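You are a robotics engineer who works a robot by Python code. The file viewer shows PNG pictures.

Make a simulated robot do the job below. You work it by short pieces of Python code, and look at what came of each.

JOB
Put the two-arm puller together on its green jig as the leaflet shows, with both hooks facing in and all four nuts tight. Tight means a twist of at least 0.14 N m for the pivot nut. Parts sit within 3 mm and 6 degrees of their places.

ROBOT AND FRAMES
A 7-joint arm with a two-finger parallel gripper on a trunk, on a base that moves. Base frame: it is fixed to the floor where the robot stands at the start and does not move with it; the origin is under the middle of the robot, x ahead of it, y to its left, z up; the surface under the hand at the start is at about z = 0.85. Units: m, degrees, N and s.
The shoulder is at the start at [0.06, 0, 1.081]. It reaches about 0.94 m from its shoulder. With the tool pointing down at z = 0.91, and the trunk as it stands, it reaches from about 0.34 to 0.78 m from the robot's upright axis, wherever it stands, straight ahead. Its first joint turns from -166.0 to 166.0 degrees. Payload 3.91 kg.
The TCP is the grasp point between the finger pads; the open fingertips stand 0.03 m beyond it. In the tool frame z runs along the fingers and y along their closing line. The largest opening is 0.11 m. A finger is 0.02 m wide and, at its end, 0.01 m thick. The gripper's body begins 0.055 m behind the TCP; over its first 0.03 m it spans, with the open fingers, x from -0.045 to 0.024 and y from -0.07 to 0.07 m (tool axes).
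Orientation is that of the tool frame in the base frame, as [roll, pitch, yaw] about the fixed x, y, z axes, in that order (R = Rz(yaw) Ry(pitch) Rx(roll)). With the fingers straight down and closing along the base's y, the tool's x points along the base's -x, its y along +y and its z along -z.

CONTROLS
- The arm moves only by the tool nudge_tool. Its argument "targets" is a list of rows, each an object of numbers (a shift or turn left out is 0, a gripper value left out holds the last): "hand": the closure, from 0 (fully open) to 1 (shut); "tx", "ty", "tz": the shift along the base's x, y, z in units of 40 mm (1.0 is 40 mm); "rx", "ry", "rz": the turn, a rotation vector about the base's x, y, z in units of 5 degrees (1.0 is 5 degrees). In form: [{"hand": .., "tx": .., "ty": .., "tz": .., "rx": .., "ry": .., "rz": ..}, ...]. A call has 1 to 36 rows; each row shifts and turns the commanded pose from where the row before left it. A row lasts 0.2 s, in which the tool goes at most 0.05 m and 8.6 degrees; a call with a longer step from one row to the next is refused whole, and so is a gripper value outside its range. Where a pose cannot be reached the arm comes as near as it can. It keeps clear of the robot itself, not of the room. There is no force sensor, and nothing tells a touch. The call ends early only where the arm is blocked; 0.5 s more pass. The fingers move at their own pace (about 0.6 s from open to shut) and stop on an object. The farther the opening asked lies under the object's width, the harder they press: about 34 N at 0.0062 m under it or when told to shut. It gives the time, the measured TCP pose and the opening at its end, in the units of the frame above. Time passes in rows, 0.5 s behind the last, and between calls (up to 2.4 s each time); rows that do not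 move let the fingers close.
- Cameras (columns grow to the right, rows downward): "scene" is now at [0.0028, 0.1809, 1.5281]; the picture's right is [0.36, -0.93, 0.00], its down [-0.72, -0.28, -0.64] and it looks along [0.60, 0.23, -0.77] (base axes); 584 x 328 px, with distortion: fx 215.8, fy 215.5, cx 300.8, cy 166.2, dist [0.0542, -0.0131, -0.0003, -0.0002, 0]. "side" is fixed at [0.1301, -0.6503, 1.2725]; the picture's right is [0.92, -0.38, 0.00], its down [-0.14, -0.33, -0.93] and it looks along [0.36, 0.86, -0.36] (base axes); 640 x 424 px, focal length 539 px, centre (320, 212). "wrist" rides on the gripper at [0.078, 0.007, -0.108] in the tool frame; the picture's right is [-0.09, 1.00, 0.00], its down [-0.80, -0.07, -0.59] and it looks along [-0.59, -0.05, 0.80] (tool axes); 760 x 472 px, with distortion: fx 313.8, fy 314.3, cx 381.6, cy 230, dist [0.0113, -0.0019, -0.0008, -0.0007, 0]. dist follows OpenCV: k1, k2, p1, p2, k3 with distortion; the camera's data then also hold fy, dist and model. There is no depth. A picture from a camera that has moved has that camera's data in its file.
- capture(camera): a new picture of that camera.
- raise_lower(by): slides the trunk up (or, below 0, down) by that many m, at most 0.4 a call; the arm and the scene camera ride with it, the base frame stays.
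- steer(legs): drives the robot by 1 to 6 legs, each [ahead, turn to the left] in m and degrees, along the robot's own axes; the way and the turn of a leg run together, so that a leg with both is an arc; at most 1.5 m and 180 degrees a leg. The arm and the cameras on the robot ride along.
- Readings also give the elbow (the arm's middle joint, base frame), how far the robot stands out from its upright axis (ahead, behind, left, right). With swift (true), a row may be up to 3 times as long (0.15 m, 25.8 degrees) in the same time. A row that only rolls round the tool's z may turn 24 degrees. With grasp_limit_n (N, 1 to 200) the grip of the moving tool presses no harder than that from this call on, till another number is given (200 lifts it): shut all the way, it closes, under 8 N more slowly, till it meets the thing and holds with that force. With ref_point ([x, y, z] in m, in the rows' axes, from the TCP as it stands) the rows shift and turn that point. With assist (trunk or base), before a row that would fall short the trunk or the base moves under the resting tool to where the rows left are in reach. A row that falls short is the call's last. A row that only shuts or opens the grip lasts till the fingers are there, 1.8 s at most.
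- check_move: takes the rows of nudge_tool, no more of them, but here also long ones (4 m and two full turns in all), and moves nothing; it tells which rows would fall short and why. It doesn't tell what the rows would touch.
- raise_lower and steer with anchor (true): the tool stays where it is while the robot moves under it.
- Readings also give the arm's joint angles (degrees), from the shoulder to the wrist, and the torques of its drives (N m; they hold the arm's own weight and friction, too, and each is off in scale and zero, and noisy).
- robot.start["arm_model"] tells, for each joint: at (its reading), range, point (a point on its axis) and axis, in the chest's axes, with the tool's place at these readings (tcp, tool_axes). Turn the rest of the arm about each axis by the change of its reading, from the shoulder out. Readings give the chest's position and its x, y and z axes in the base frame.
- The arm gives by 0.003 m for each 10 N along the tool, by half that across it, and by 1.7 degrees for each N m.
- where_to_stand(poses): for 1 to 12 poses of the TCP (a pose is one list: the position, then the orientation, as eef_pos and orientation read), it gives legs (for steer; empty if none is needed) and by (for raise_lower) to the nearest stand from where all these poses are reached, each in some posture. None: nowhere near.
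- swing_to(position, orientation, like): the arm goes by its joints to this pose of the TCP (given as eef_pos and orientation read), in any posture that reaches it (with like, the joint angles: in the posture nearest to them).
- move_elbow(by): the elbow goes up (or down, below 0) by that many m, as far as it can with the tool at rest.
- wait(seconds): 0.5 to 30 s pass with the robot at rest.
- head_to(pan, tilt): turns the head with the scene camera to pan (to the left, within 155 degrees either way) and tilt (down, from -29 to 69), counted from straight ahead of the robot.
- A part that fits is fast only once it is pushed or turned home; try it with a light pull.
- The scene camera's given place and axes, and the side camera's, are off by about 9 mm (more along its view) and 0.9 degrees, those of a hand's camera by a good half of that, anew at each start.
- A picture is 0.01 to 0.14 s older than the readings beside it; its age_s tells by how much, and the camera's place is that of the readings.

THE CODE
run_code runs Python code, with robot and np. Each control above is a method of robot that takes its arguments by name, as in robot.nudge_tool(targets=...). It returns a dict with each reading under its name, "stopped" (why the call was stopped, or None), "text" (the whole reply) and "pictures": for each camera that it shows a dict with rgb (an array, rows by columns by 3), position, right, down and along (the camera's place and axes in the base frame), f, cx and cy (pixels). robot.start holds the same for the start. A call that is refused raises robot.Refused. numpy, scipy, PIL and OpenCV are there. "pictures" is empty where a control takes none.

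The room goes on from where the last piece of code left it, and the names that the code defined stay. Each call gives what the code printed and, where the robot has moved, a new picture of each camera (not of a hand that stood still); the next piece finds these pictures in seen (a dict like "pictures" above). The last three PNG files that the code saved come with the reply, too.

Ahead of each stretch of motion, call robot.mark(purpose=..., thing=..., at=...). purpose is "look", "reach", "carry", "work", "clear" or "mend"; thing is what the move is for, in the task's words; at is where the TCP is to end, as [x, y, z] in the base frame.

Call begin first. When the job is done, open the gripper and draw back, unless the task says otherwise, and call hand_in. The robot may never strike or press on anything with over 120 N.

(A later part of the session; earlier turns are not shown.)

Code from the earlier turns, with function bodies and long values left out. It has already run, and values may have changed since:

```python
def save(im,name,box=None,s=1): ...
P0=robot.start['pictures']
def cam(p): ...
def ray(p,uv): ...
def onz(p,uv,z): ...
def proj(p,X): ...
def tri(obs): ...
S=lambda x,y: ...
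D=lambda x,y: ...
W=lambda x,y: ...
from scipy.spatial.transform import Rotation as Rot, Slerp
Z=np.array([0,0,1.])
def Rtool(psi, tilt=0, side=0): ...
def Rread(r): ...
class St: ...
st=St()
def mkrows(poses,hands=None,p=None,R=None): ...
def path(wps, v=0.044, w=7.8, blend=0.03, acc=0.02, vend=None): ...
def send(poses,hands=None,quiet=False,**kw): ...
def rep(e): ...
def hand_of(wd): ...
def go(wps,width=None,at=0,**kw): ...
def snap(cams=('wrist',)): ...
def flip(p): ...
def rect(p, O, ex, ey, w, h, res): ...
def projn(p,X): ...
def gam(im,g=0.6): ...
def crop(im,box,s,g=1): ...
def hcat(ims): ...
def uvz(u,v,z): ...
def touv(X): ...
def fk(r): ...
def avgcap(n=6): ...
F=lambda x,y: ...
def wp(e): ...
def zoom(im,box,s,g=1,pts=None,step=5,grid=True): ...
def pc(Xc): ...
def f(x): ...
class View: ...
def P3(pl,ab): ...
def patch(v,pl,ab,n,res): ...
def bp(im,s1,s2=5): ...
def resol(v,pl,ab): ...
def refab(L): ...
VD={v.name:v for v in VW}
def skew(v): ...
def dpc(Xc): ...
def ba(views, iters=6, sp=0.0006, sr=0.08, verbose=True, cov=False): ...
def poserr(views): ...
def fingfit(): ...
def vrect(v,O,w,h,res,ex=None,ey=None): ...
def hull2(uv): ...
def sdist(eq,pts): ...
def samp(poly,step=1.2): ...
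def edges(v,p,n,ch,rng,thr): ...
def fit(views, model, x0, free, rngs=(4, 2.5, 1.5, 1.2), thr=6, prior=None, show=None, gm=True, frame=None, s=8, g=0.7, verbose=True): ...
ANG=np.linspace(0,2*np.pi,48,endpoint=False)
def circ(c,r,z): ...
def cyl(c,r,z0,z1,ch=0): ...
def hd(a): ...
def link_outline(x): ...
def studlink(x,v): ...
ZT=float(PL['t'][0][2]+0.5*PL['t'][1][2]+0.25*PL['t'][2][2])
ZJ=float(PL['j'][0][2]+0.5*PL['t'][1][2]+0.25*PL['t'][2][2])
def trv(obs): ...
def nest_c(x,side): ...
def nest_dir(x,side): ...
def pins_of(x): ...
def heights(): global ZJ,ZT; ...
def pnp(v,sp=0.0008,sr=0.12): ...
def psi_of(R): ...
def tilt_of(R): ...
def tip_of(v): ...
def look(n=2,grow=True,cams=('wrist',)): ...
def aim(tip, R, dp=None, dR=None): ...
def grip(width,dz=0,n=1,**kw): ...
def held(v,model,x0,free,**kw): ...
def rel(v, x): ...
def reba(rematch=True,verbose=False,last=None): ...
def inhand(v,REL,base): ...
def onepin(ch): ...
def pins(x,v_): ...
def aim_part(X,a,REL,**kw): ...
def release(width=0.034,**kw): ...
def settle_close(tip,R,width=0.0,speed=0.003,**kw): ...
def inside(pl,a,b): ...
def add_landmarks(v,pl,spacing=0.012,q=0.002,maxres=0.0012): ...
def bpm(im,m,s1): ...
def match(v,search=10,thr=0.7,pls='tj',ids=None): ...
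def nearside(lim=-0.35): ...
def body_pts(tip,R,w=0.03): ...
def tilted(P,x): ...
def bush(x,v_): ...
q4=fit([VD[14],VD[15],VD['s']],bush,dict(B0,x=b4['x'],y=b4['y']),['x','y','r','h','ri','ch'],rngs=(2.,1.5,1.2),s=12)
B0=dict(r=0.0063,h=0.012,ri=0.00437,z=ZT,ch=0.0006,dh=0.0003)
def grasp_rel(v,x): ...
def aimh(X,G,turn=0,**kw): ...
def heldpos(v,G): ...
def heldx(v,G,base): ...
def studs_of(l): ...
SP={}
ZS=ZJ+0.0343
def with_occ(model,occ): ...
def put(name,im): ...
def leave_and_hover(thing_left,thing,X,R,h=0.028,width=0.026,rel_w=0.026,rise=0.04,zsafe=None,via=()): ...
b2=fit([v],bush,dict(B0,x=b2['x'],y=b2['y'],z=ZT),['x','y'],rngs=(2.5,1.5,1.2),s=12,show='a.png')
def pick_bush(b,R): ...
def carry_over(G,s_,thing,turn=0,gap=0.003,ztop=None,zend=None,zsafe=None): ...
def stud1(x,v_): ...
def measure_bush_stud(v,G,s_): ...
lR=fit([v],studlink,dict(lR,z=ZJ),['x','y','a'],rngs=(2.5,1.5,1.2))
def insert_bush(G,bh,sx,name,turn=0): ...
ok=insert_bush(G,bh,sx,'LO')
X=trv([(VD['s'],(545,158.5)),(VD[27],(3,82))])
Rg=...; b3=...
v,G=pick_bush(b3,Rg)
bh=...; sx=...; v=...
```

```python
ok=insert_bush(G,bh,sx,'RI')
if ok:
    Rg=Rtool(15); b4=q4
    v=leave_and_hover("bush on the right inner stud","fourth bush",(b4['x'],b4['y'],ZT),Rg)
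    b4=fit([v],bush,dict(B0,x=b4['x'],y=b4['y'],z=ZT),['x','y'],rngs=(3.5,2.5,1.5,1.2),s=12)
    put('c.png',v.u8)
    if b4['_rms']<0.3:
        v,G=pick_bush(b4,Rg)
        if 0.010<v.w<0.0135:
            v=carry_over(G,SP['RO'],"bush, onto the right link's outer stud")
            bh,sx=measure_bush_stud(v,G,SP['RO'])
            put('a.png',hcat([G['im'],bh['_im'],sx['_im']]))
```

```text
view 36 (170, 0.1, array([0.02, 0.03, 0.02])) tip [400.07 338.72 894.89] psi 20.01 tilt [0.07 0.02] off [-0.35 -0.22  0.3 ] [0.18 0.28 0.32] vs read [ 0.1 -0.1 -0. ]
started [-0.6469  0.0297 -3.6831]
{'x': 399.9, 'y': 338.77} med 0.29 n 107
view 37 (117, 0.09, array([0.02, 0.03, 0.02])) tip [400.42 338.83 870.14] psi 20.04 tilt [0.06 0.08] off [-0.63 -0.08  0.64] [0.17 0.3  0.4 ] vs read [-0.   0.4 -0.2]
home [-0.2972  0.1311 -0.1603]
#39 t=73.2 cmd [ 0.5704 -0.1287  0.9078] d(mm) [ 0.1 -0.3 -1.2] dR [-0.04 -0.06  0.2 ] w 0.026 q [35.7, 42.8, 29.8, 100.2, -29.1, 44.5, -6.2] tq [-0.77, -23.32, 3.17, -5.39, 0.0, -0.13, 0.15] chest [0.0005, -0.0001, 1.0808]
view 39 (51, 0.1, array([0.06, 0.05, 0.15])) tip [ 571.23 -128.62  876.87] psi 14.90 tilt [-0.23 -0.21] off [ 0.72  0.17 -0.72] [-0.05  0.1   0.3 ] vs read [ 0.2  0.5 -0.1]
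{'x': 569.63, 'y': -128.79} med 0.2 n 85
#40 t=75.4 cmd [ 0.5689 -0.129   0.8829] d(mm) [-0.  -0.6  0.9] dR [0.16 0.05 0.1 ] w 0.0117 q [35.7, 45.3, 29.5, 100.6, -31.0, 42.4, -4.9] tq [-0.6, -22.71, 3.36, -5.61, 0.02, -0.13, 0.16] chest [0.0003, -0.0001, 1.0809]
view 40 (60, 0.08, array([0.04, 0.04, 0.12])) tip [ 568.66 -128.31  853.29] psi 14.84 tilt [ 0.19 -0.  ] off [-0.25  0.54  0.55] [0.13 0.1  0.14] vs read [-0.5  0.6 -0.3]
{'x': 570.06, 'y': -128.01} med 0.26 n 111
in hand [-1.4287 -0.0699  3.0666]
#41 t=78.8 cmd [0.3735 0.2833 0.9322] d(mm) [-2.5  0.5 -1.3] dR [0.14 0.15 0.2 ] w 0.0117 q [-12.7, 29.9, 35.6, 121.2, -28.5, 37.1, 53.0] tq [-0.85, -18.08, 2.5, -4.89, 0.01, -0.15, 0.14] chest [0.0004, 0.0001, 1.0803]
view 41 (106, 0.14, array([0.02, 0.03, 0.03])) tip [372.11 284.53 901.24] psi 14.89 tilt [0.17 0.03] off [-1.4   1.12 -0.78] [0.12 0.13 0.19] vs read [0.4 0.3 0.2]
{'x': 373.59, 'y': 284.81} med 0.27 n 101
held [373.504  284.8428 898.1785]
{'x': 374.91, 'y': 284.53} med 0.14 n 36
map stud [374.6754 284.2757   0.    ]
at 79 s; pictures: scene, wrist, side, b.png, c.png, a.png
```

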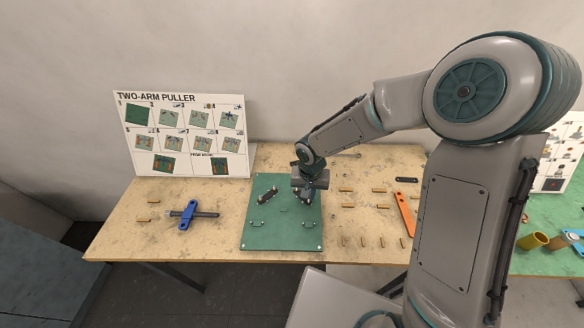

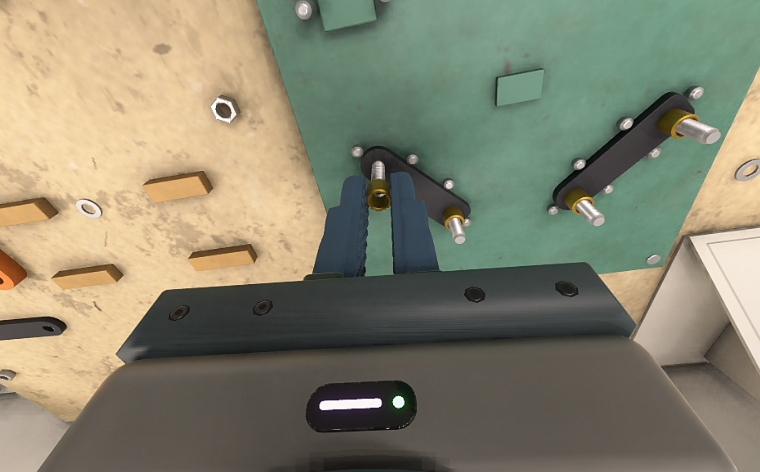

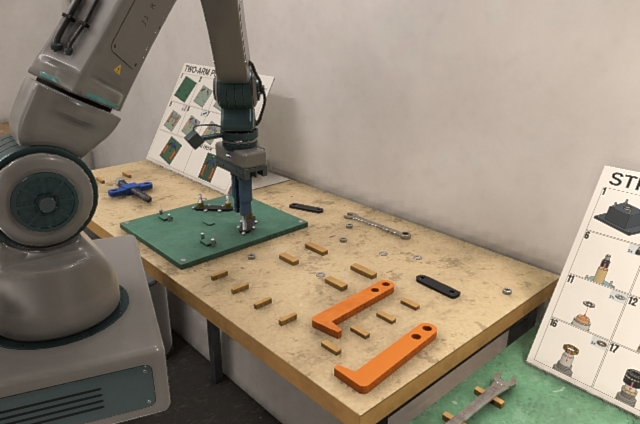

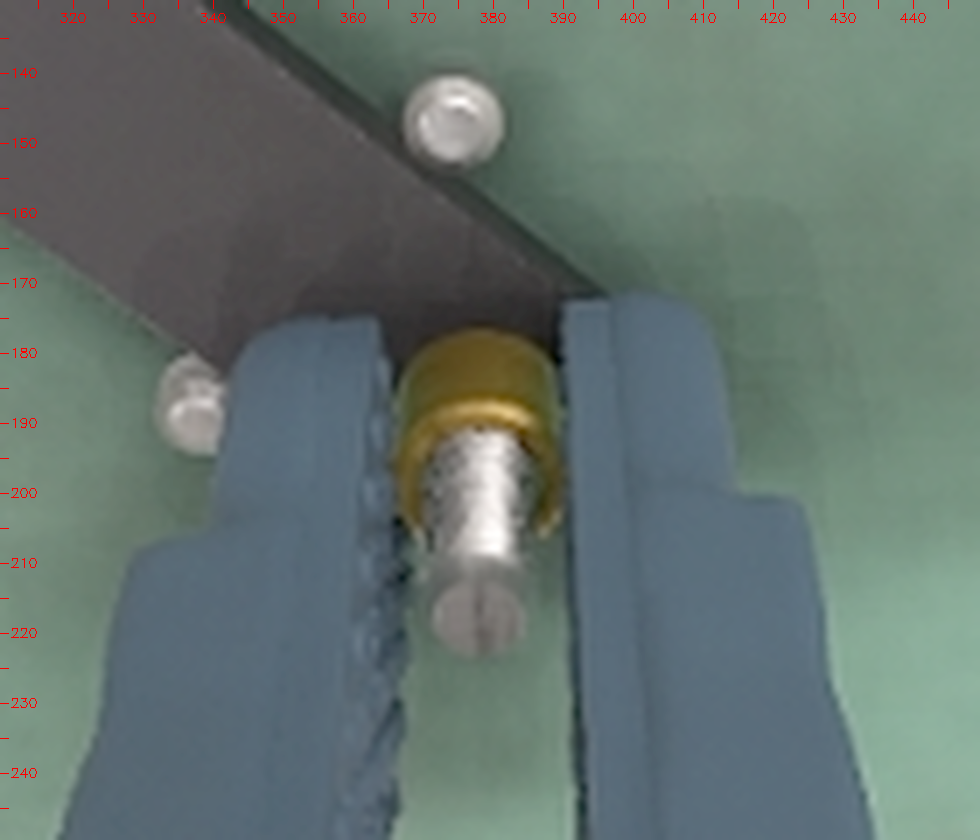

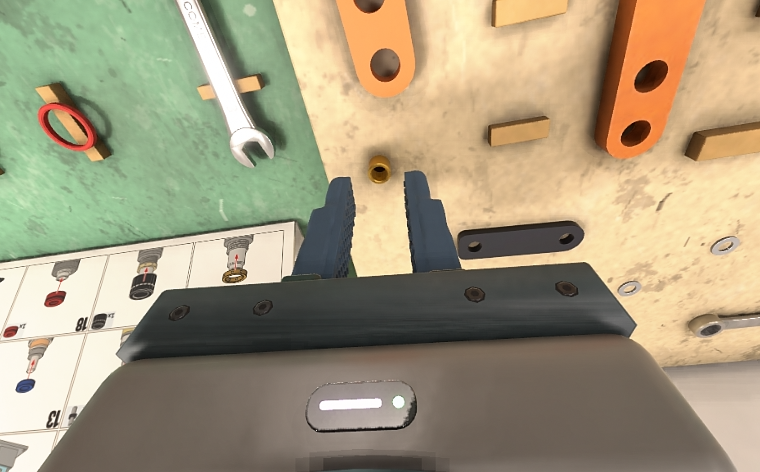

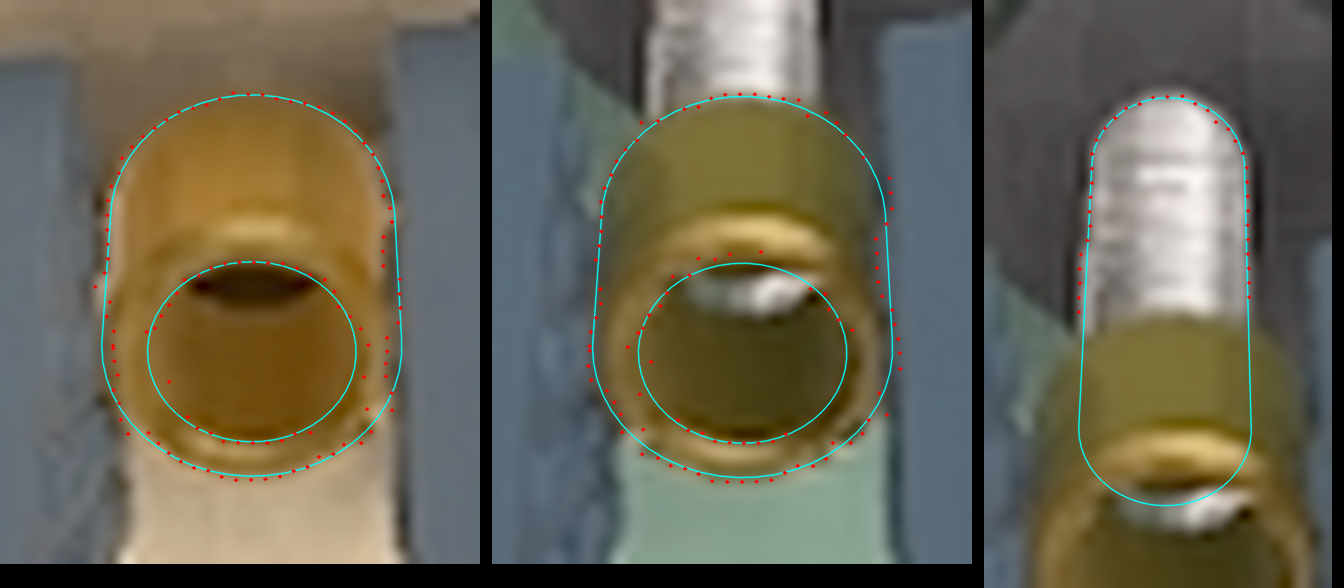

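```python
def centre(G,s_,z,turn=0,tol=0.0008,n=2):
    for k in range(n):
        v=st.v; X=heldpos(v,G)
        if np.linalg.norm((X-s_)[:2])<tol: break
        go([aimh(np.array([s_[0],s_[1],z]),G,turn)+(0.002,)],quiet=True); v=look(n=2,grow=False); print('centred',(heldpos(v,G)-s_-z*Z)*1000)
    return st.v
s_=np.array([sx['x'],sx['y'],0]); v=centre(G,s_,ZS+0.0015)
bh=heldx(v,G,B0)
ok=insert_bush(G,bh,sx,'RO')
# the yoke, from the pictures so far
put('a.png',hcat([zoom(VD[23].u8,(540,140,700,250),5,0.8),zoom(VD[29].u8,(610,50,760,200),5,0.8)]))
put('c.png',zoom(P0['side']['rgb'],(95,168,165,212),16,0.8))
```

```text
view 42 (149, 0.1, array([0.02, 0.02, 0.02])) tip [373.98 282.83 901.18] psi 14.84 tilt [0.19 0.02] off [-0.92 -0.28 -0.68] [0.12 0.15 0.19] vs read [-0.5  0.1  0.3]
centred [ 0.4677 -1.3957  0.0994]
view 43 (153, 0.08, array([0.02, 0.02, 0.02])) tip [373.36 284.51 901.13] psi 14.89 tilt [ 0.17 -0.  ] off [-1.07  0.01 -0.64] [0.11 0.15 0.24] vs read [0.6 0.2 0.5]
centred [-0.154   0.2876  0.0487]
view 44 (149, 0.11, array([0.02, 0.02, 0.02])) tip [373.52 284.8  895.63] psi 14.88 tilt [0.15 0.03] off [-1.05  0.61 -0.58] [0.07 0.18 0.28] vs read [-0.3  0.2  0.1]
started [ 0.0065  0.5788 -3.9491]
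{'x': 374.97, 'y': 285.41} med 0.37 n 106
view 45 (118, 0.13, array([0.02, 0.02, 0.02])) tip [374.19 284.2  870.94] psi 14.88 tilt [0.15 0.03] off [-0.36  0.61 -0.44] [0.04 0.21 0.32] vs read [ 0.1 -0.1 -0.2]
home [ 0.6731 -0.0208 -0.3575]
at 82 s; pictures: scene, wrist, side, b.png, a.png, c.png
```

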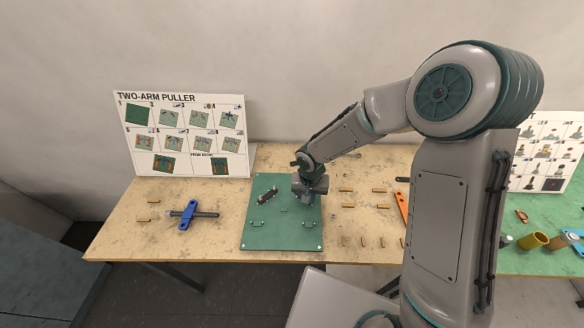

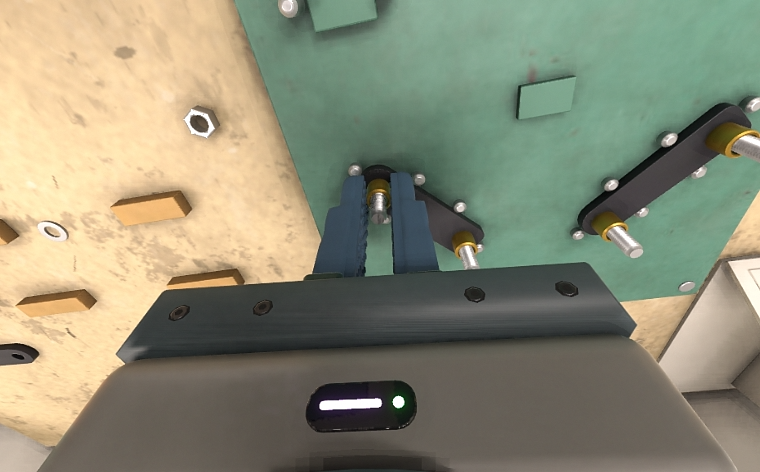

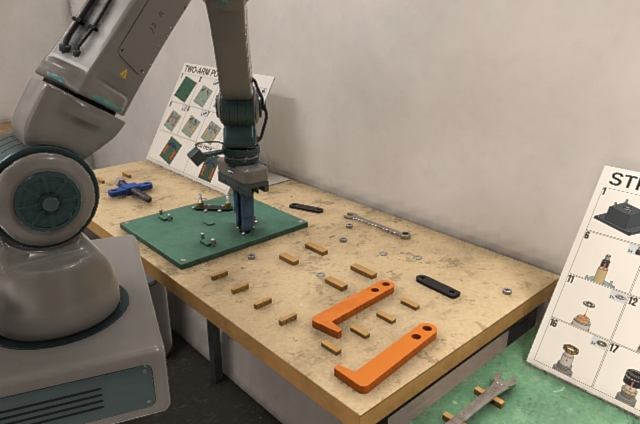

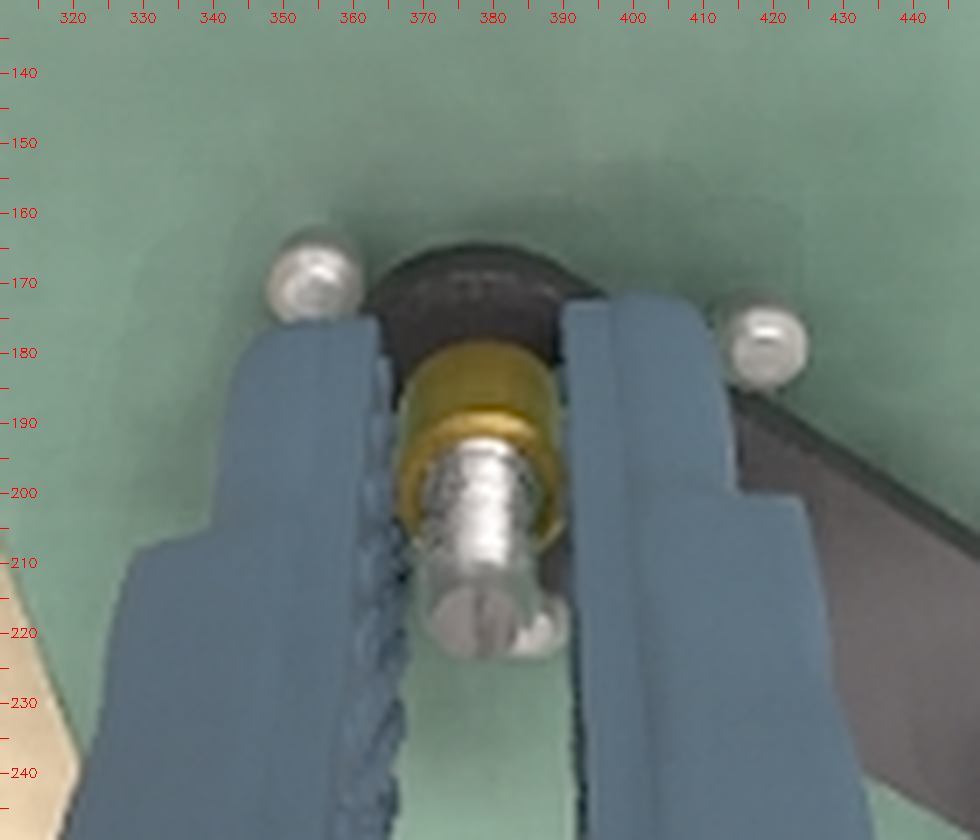

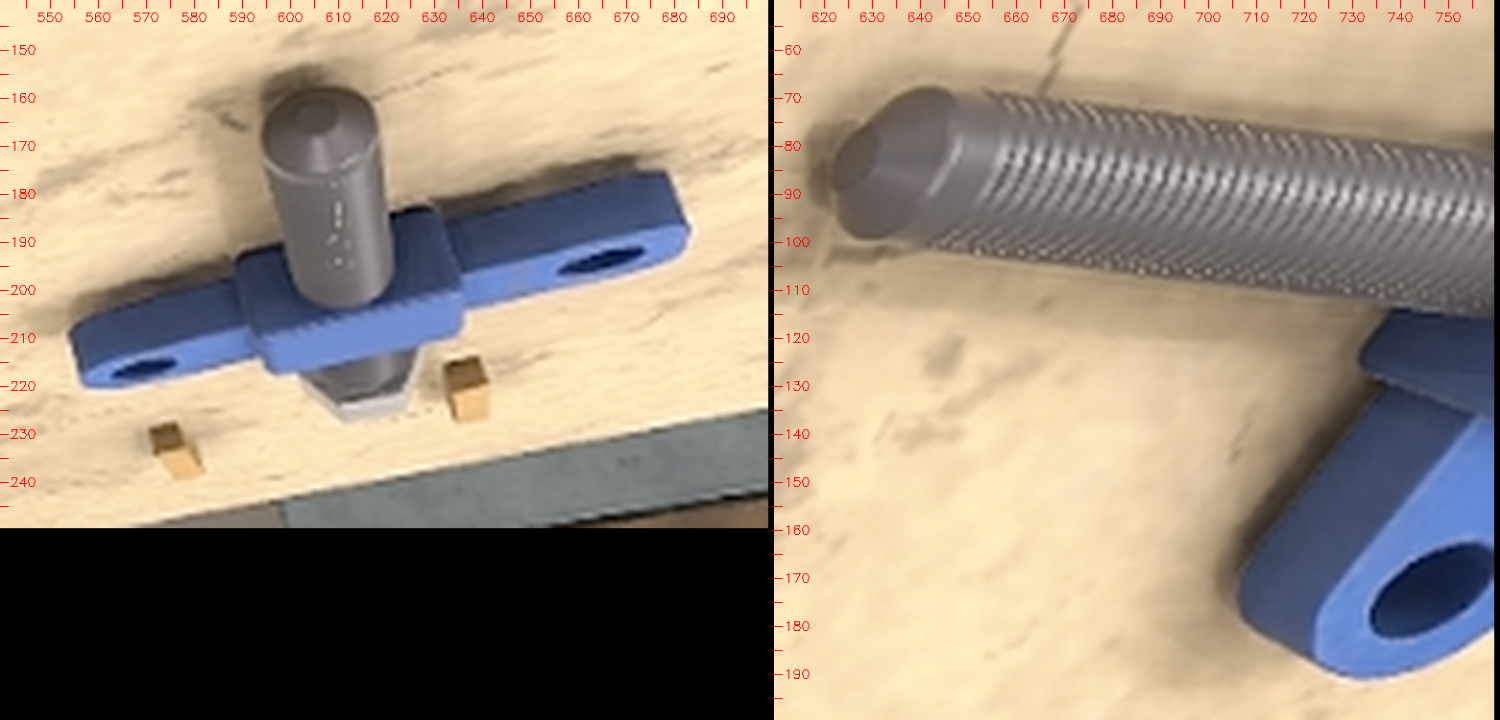

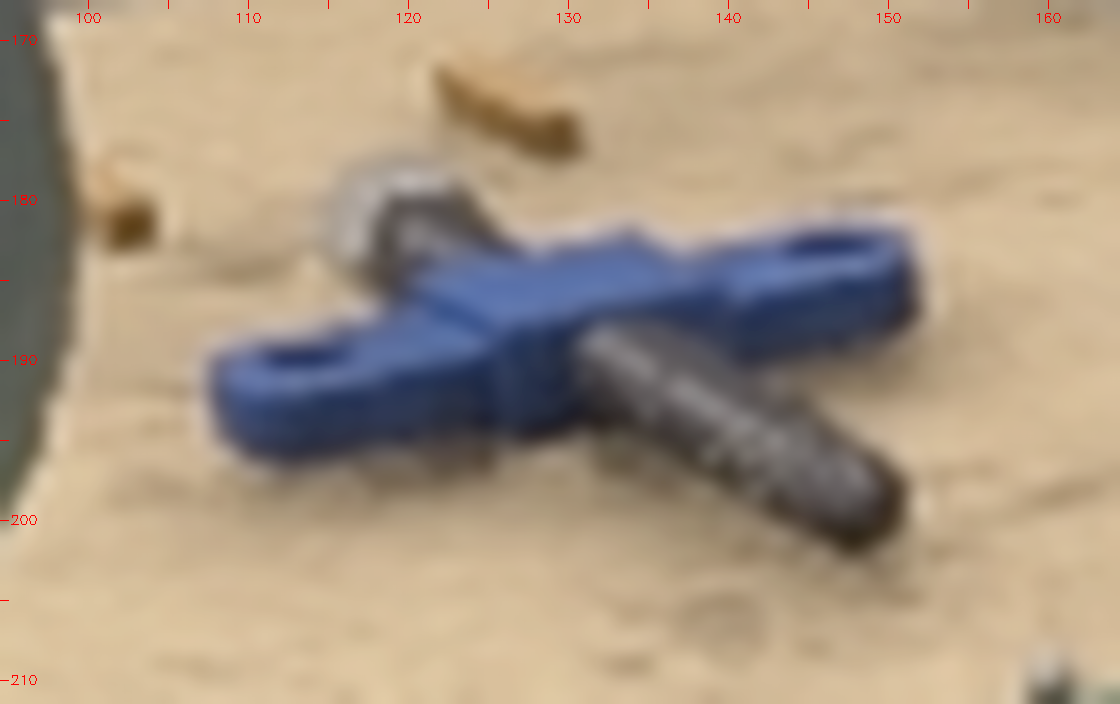

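```python
hA=trv([(VD[23],(569.5,216.3)),(VD[29],(747,172.5))]); print(hA,touv(hA[0]))
hB=VD[23].onz((665,194),hA[0][2]); print(hB,touv(hB),np.linalg.norm(hB-hA[0]))
tp=trv([(VD[23],(606,164.3)),(VD[29],(626,83))]); print(tp,touv(tp[0]))
yc=(hA[0]+hB)/2; ya=np.degrees(np.arctan2(*(yc-tp[0])[1::-1])); print(yc,ya,np.degrees(np.arctan2(*(hA[0]-hB)[1::-1]))+90)
Rg=Rtool(ya)
print(robot.check_move(targets=mkrows([aim(tip_of(st.v)+0.06*Z,st.v.R),aim(np.r_[yc[:2],0.915],Rg),aim(np.r_[yc[:2],0.865],Rg)]))['text'])
v=leave_and_hover("bush on the right outer stud","yoke with spindle",np.r_[yc[:2],ZT+0.018],Rg,h=0.045,width=0.052,zsafe=0.925)
put('a.png',zoom(v.u8,(250,0,510,280),4,0.8))
```

```text
(array([0.2311, 0.6531, 0.8666]), [array([ 0.1, -0. ]), array([-0. ,  0.1])]) [0.4387 0.5362 0.8666]
[0.1544 0.6283 0.8666] [0.3581 0.5389 0.8666] 0.0806638013567822
(array([0.2251, 0.5443, 0.8616]), [array([-0.3,  0.1]), array([ 0.1, -0.4])]) [0.3962 0.4359 0.8616]
[0.1928 0.6407 0.8666] 108.53370053412716 107.89063381301393
every row is in reach
#47 t=86.4 cmd [0.1931 0.6401 0.9439] d(mm) [ 0.8 -0.  -0.4] dR [-0.09 -0.04  0.09] w 0.052 q [-54.5, 63.1, 51.3, 64.7, -47.4, 72.0, -5.7] tq [-0.12, -28.33, 6.2, -5.09, 0.05, -0.12, 0.17] chest [-0.0005, -0.0003, 1.0817]
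view 47 (45, 0.08, array([0.09, 0.09, 0.21])) tip [194.13 639.95 913.38] psi 108.31 tilt [-0.15 -0.23] off [ 0.88 -0.08 -0.29] [-0.11 -0.02  0.1 ] vs read [ 0.1 -0.2  0.1]
at 86 s; pictures: scene, wrist, side, a.png
```

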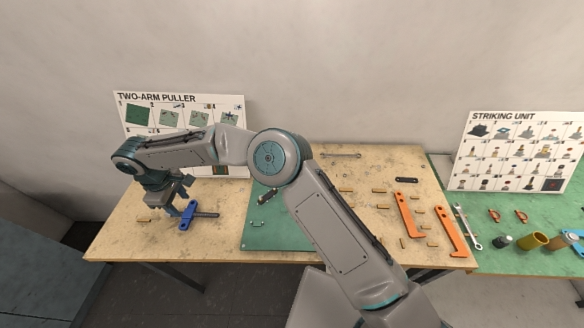

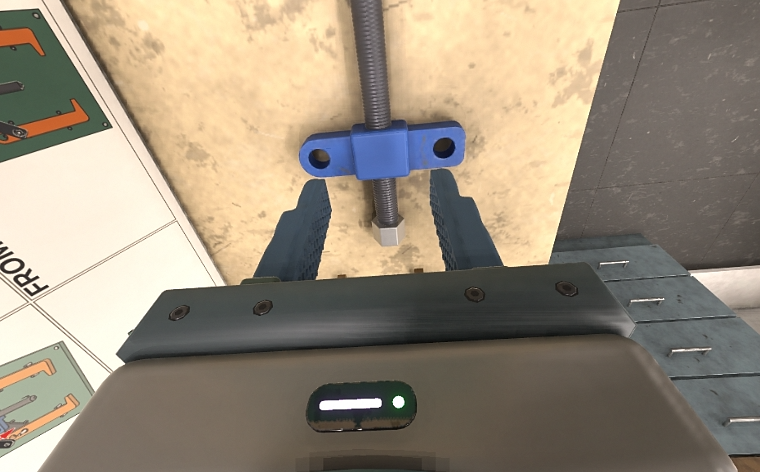

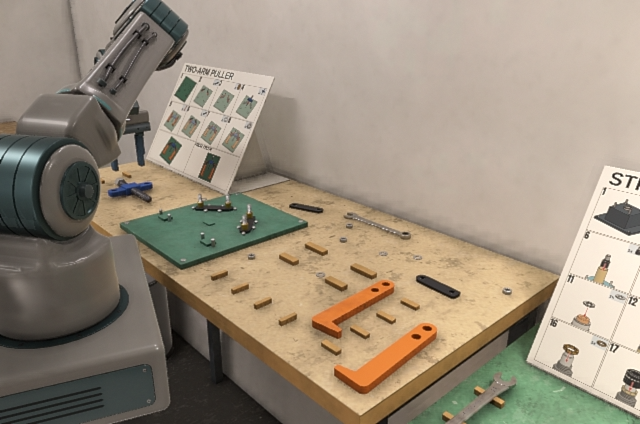

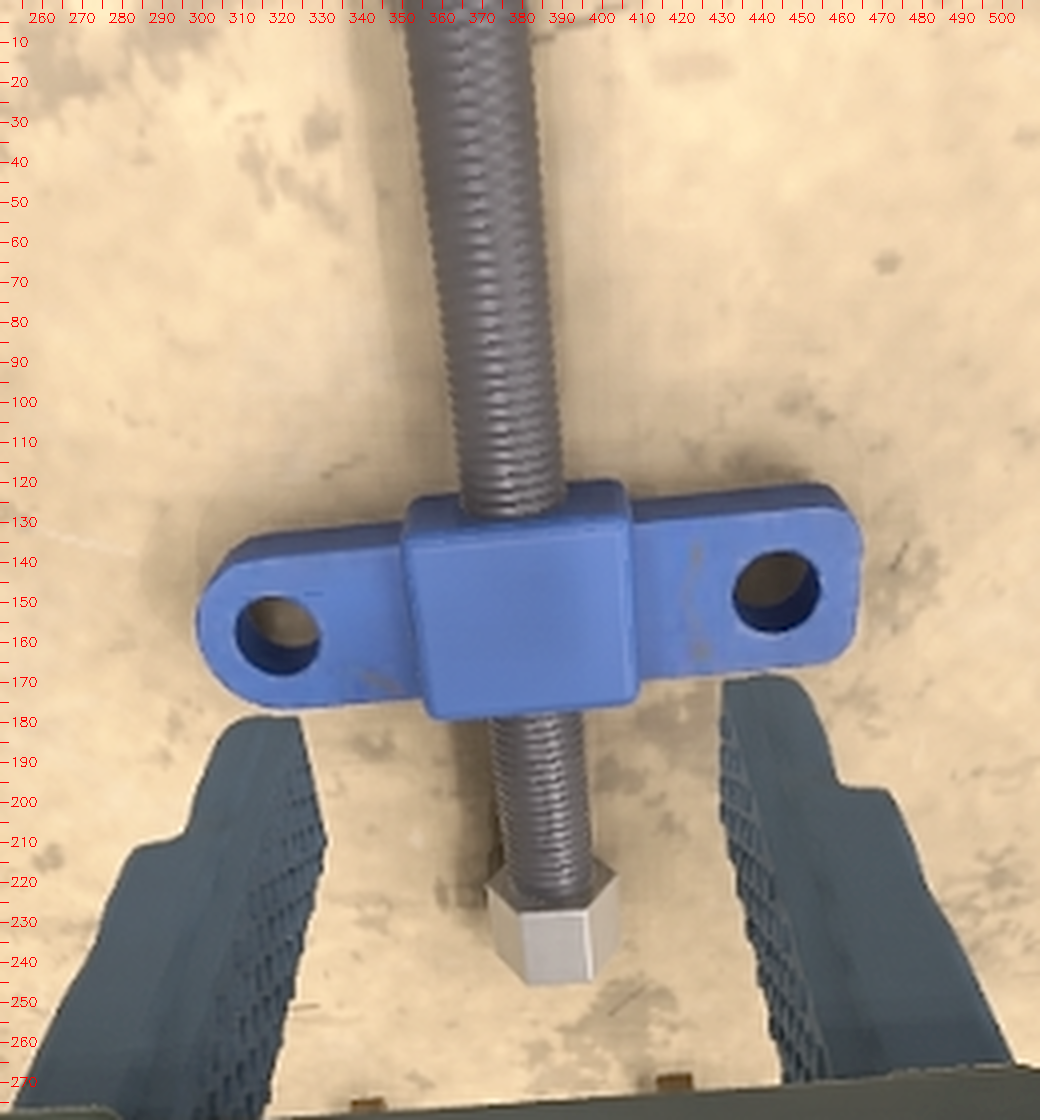

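```python
reba(last=3)
def yframe(x): return np.array([x['x'],x['y'],x['z']]),Rot.from_euler('ZYX',[x['a'],x['ap'],x['ar']],degrees=True)
def yoke(x,v_):
    # local x: tip -> head; local y: toward the square end; z up; origin in the middle of the bar
    c,R=yframe(x); T=lambda P:c+R.apply(P); t=x['t']/2
    o=link_outline(dict(x=0,y=0,a=-90,w=x['w'],sp=x['sp'],rc=x['rc'],ex=x['ex']))
    e_=0.0012
    box=np.array([(sx*(x['bx']/2-e_*(k!=0)),sy*(x['by']/2-e_*(k!=1)),sz*(x['bz']/2-e_*(k!=2))) for k in range(3) for sx in(-1,1) for sy in(-1,1) for sz in(-1,1)])
    def cx(r,x0): return np.c_[np.full(48,x0),r*np.cos(ANG),r*np.sin(ANG)]
    out=[(T(circ((0,s*x['sp']/2),x['rh'],t)),'any',None,'thru') for s in(1,-1)]
    out+=[(T(np.vstack([cx(x['rs'],-x['bx']/2),cx(x['rs'],-x['lt']+0.005),cx(0.003,-x['lt'])])),'dark',lambda v2,p,n:sdist(hull2(v2.proj(T(box)))[1],p)>2)]
    out+=[(T(box),'blue',lambda v2,p,n:(sdist(hull2(v2.proj(T(np.vstack([o+t*Z,o-t*Z]))))[1],p)>1.5)&(sdist(hull2(v2.proj(T(np.vstack([cx(x['rs'],0),cx(x['rs'],0.07)]))))[1],p)>2))]
    out+=[(T(np.vstack([o+t*Z,o-t*Z])),'blue')]
    return out
YK=dict(x=yc[0],y=yc[1],z=ZT+0.011,a=108,ap=0,ar=0,t=0.012,w=0.026,sp=0.08,rc=0.006,ex=0.013,bx=0.032,by=0.034,bz=0.022,rh=0.0067,rs=0.008,lt=0.102)
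for w_ in (23,25,29,47): VD[w_].gm=VD[w_].grip_mask()
YK=fit([VD[47],VD[23],VD[25],VD[29]],yoke,YK,['x','y','z','a','ap','ar','t','w','sp','rc','ex','bx','by','bz','rh','rs','lt'],rngs=(3,2,1.5,1.2),s=4,show='a.png')
print(YK['z']-ZT)
```

```text
{'x': 193.38, 'y': 639.44, 'z': 861.1, 'a': 108.54, 'ap': 0.21, 'ar': 0.06, 't': 11.9, 'w': 25.43, 'sp': 80.2, 'rc': 6.62, 'ex': 12.61, 'bx': 30.94, 'by': 34.68, 'bz': 20.08, 'rh': 6.87, 'rs': 8.06, 'lt': 100.04} med 0.22 n 1544
0.010861045283051762
at 86 s; pictures: a.png
```

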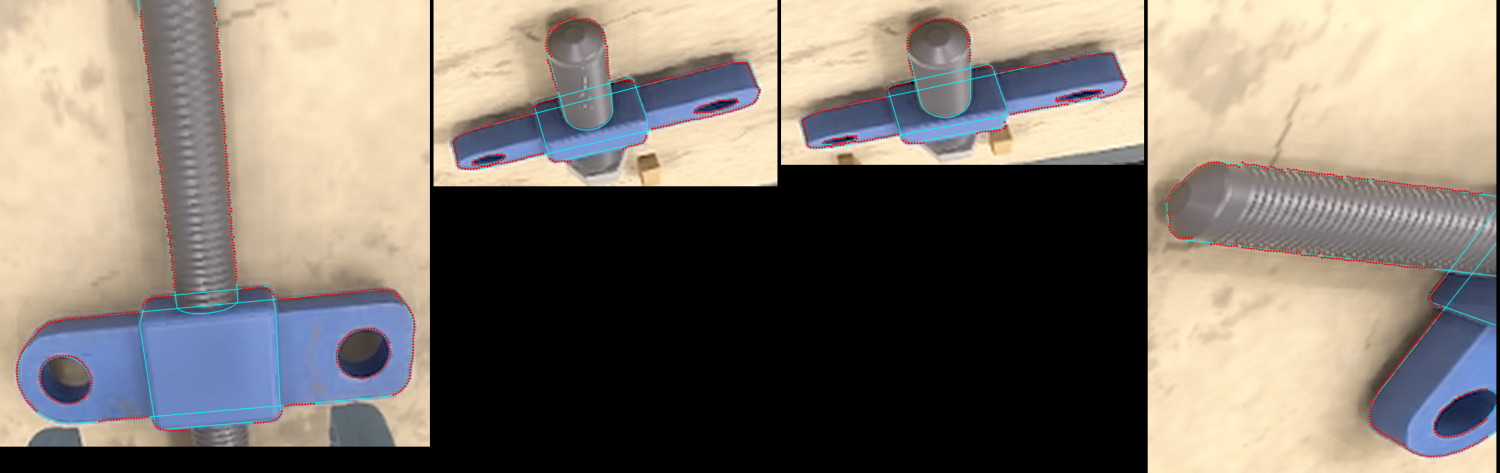

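```python
YK.update(t=0.012,sp=0.080,ap=0,ar=0,z=ZT+0.011,bz=0.0215,by=0.0352,bx=0.0314)
Y1=fit([v],yoke,YK,['x','y','a'],rngs=(2,1.5,1.2))
Rg=Rtool(Y1['a']); g=np.array([Y1['x'],Y1['y'],ZT+0.0175])-0.004*hd(Y1['a'])
go([aim(g+0.002*Z,Rg)+(0.018,)],width=0.047); v=look(n=2)
settle_close(g,Rg,grasp_limit_n=200)
v=look(n=3); Y2=fit([v],yoke,Y1,['x','y','a'],rngs=(3,2,1.5,1.2),s=4,show='a.png')
G=grasp_rel(v,Y2); print(G['d']*1000,G['a']-psi_of(v.R))
```

```text
{'x': 193.37, 'y': 639.37, 'a': 108.52} med 0.21 n 540
#48 t=87.8 cmd [0.1937 0.6356 0.9004] d(mm) [ 0.8  0.4 -1. ] dR [-0.24 -0.28 -0.14] w 0.0468 q [-54.5, 65.5, 49.3, 67.0, -48.6, 67.5, -4.6] tq [-0.33, -28.6, 6.16, -5.15, 0.09, -0.09, 0.14] chest [-0.0006, -0.0003, 1.0817]
view 48 (94, 0.06, array([0.03, 0.02, 0.03])) tip [194.42 635.84 870.28] psi 108.29 tilt [-0.17 -0.28] off [0.61 0.35 0.08] [-0.28 -0.3  -0.16] vs read [0.4 0.1 0.2]
#49 t=89.3 cmd [0.194  0.6352 0.8979] d(mm) [ 0.5  0.4 -0.8] dR [-0.16 -0.05  0.02] w 0.0358 q [-54.1, 65.8, 49.5, 67.2, -48.5, 67.0, -5.3] tq [-0.55, -27.81, 6.27, -5.33, -0.07, -0.35, 0.14] chest [-0.0006, -0.0004, 1.0817]
view 49 (111, 0.07, array([0.02, 0.02, 0.03])) tip [194.58 635.74 867.48] psi 108.77 tilt [0.07 0.36] off [ 0.74  0.48 -0.17] [-0.21  0.05  0.1 ] vs read [-0.   0.4  0.2]
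{'x': 193.26, 'y': 639.35, 'a': 108.56} med 0.32 n 467
[-3.8173  0.0514  6.2585] -0.2105566050133234
at 89 s; pictures: scene, wrist, side, a.png
```

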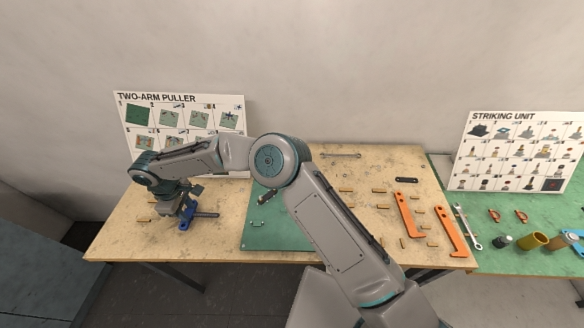

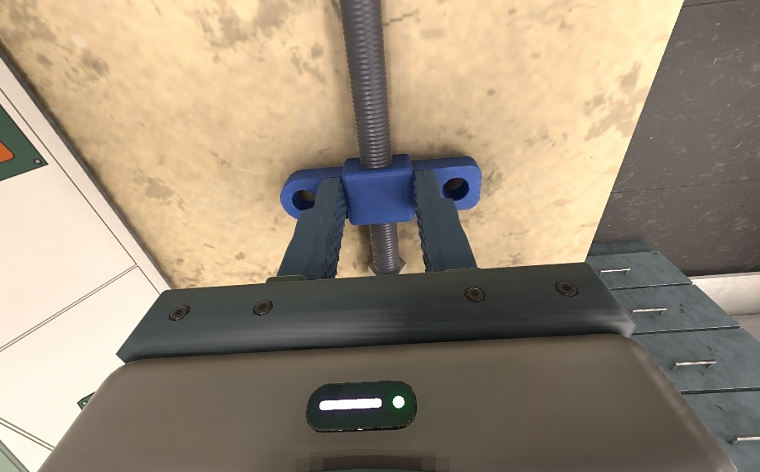

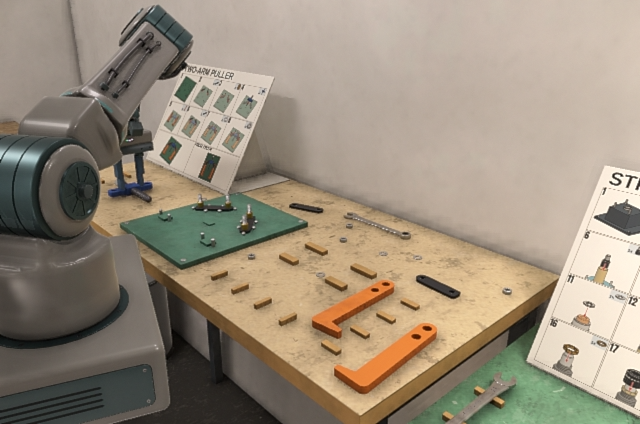

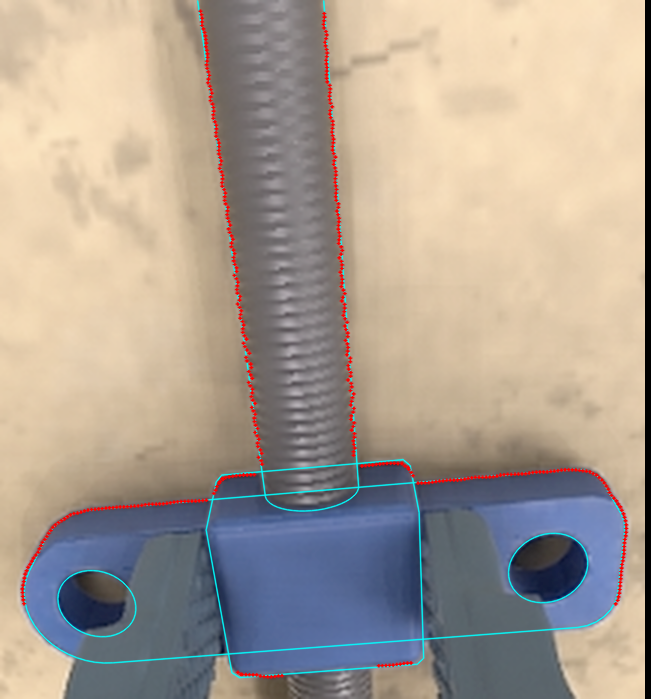

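```python
def seated(x,v_):
    c=(x['x'],x['y']); cb=(x['xb'],x['yb']); z=ZJ+0.006; ch=0.0006
    body=np.vstack([circ(cb,0.0063-ch,z),circ(cb,0.0063,z+ch),circ(cb,0.0063,z+0.012-ch),circ(cb,0.0063-ch,z+0.012)])
    return [(cyl(c,0.0039,z+0.012,ZS,0.001),'any'),(body,'any')]
def fit_seated(views,name,**kw):
    s_=SP[name]; return fit(views,seated,dict(x=s_[0],y=s_[1],xb=s_[0],yb=s_[1]),['x','y','xb','yb'],rngs=(2.5,1.5,1.2),s=8,**kw)
ims=[]
for nm,vs_ in (('LI',[VD[44],VD[45]]),('RI',[VD[44]]),('RI',[VD[45]]),('LO',[VD[44],VD[35]])):
    q=fit_seated(vs_,nm); ims.append(q['_im']); SP[nm+'b']=np.array([q['xb'],q['yb'],0]); 
    if vs_!=[VD[44]]: SP[nm]=np.array([q['x'],q['y'],0])
print(np.linalg.norm(SP['LI']-SP['RI']),np.linalg.norm(SP['LIb']-SP['RIb']),np.linalg.norm(SP['LI']-SP['LO']))
put('b.png',hcat(ims))
ym=(SP['LI']+SP['RI'])/2
robot.mark(purpose="carry",thing="yoke, onto the two inner bushes",at=list(ym+(ZJ+0.0485)*Z))
X0=heldpos(v,G); go([aimh(X0+0.03*Z,G)+(0.012,)]); v=look(n=3)
Y3=fit([v],yoke,heldx(v,G,Y2),['x','y','a','ap'],rngs=(3,2,1.5,1.2),s=4,show='a.png'); print(heldx(v,G,{}))
```

```text
{'x': 373.96, 'y': 413.14, 'xb': 374.29, 'yb': 413.55} med 0.21 n 227
{'x': 400.96, 'y': 337.8, 'xb': 400.2, 'yb': 338.94} med 0.15 n 52
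{'x': 399.83, 'y': 338.35, 'xb': 400.19, 'yb': 338.87} med 0.12 n 56
{'x': 320.12, 'y': 439.43, 'xb': 320.43, 'yb': 439.8} med 0.18 n 305
0.0791348003431523 0.07904903525884958 0.05991521321779903
#50 t=90.3 cmd [0.194  0.6352 0.9279] d(mm) [-0.8  1.4  0.4] dR [-0.16 -0.05  0.02] w 0.0358 q [-53.9, 63.3, 50.3, 66.9, -46.9, 69.4, -5.9] tq [0.07, -30.64, 7.17, -6.34, 0.09, -0.09, 0.13] chest [-0.0006, 0.0001, 1.0817]
view 50 (120, 0.06, array([0.04, 0.03, 0.04])) tip [193.21 635.55 897.95] psi 108.80 tilt [0.03 0.36] off [-0.63  0.31  0.3 ] [-0.25  0.05  0.12] vs read [ 0.  -0.3  0.1]
{'x': 191.99, 'y': 639.29, 'a': 108.51, 'ap': -0.05} med 0.19 n 466
{'x': np.float64(0.1918966386113682), 'y': np.float64(0.6391480048087295), 'z': np.float64(0.8917053462606594), 'a': np.float64(108.58619624784544)}
at 90 s; pictures: scene, wrist, side, b.png, a.png
```

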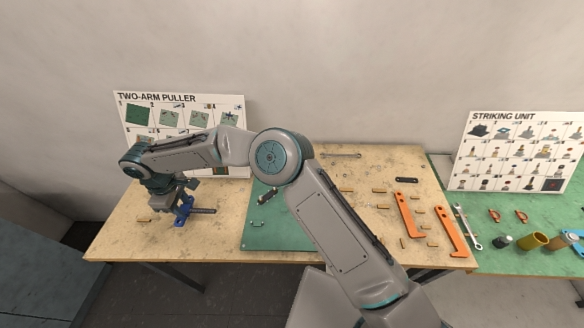

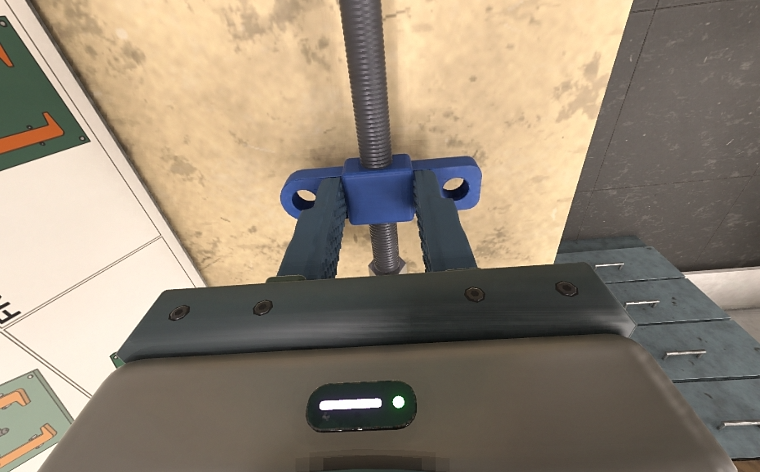

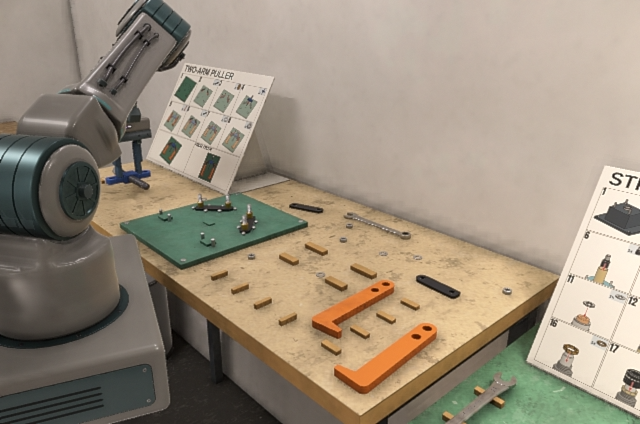

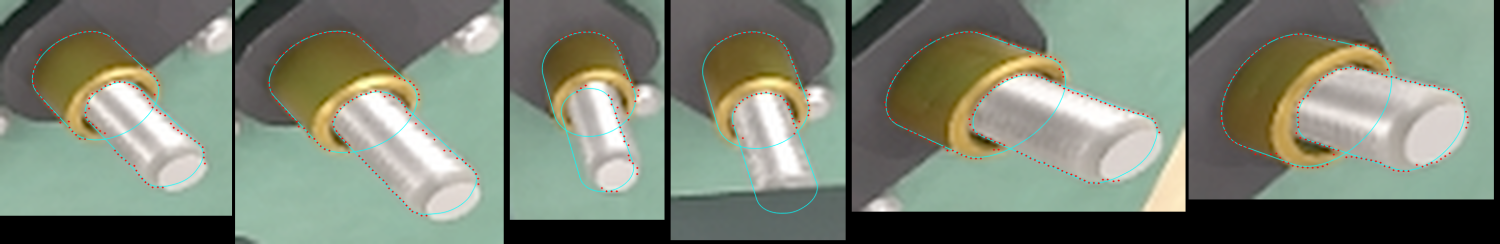

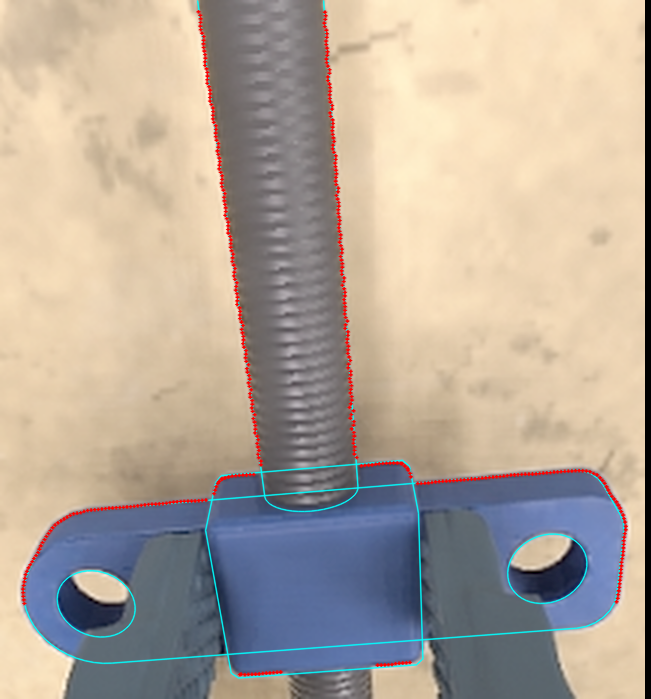

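```python
G=grasp_rel(v,Y3)
ym=(SP['LIb']+SP['RIb'])/2; d=SP['LIb']-SP['RIb']; ya=np.degrees(np.arctan2(d[1],d[0]))-90; print(ym,ya)
turn=ya-G['a']
X0=heldpos(v,G); X1=X0.copy(); X1[2]=0.925
go([aimh(X1,G),aimh(ym+0.922*Z,G,turn),aimh(ym+(ZS+0.009)*Z,G,turn)+(0.012,)],blend=0.012,acc=0.012)
v=look(n=3); print((heldpos(v,G)-ym)*1000)
Y4=fit([v],yoke,heldx(v,G,Y2),['x','y','a','ap'],rngs=(2,1.5,1.2),s=4)
put('a.png',zoom(v.u8,(260,100,500,260),6,0.8))
```

```text
[0.3872 0.3762 0.    ] 19.122435931406727
#51 t=94.3 cmd [0.3841 0.3745 0.9417] d(mm) [-0.4  0.9  0.5] dR [0.05 0.31 0.31] w 0.0358 q [-20.8, 37.4, 37.3, 106.4, -30.0, 45.9, 54.1] tq [-0.17, -23.18, 4.71, -6.92, 0.15, -0.08, 0.09] chest [0.0001, 0.0, 1.0805]
view 51 (186, 0.06, array([0.02, 0.03, 0.02])) tip [384.1  375.4  912.35] psi 19.58 tilt [0.67 0.1 ] off [0.02 0.6  0.88] [0.06 0.17 0.29] vs read [-0.  -0.1  0. ]
[  0.5685   0.5003 906.099 ]
{'x': 387.07, 'y': 376.56, 'a': 19.47, 'ap': -3.44} med 0.33 n 459
at 94 s; pictures: scene, wrist, side, a.png
```

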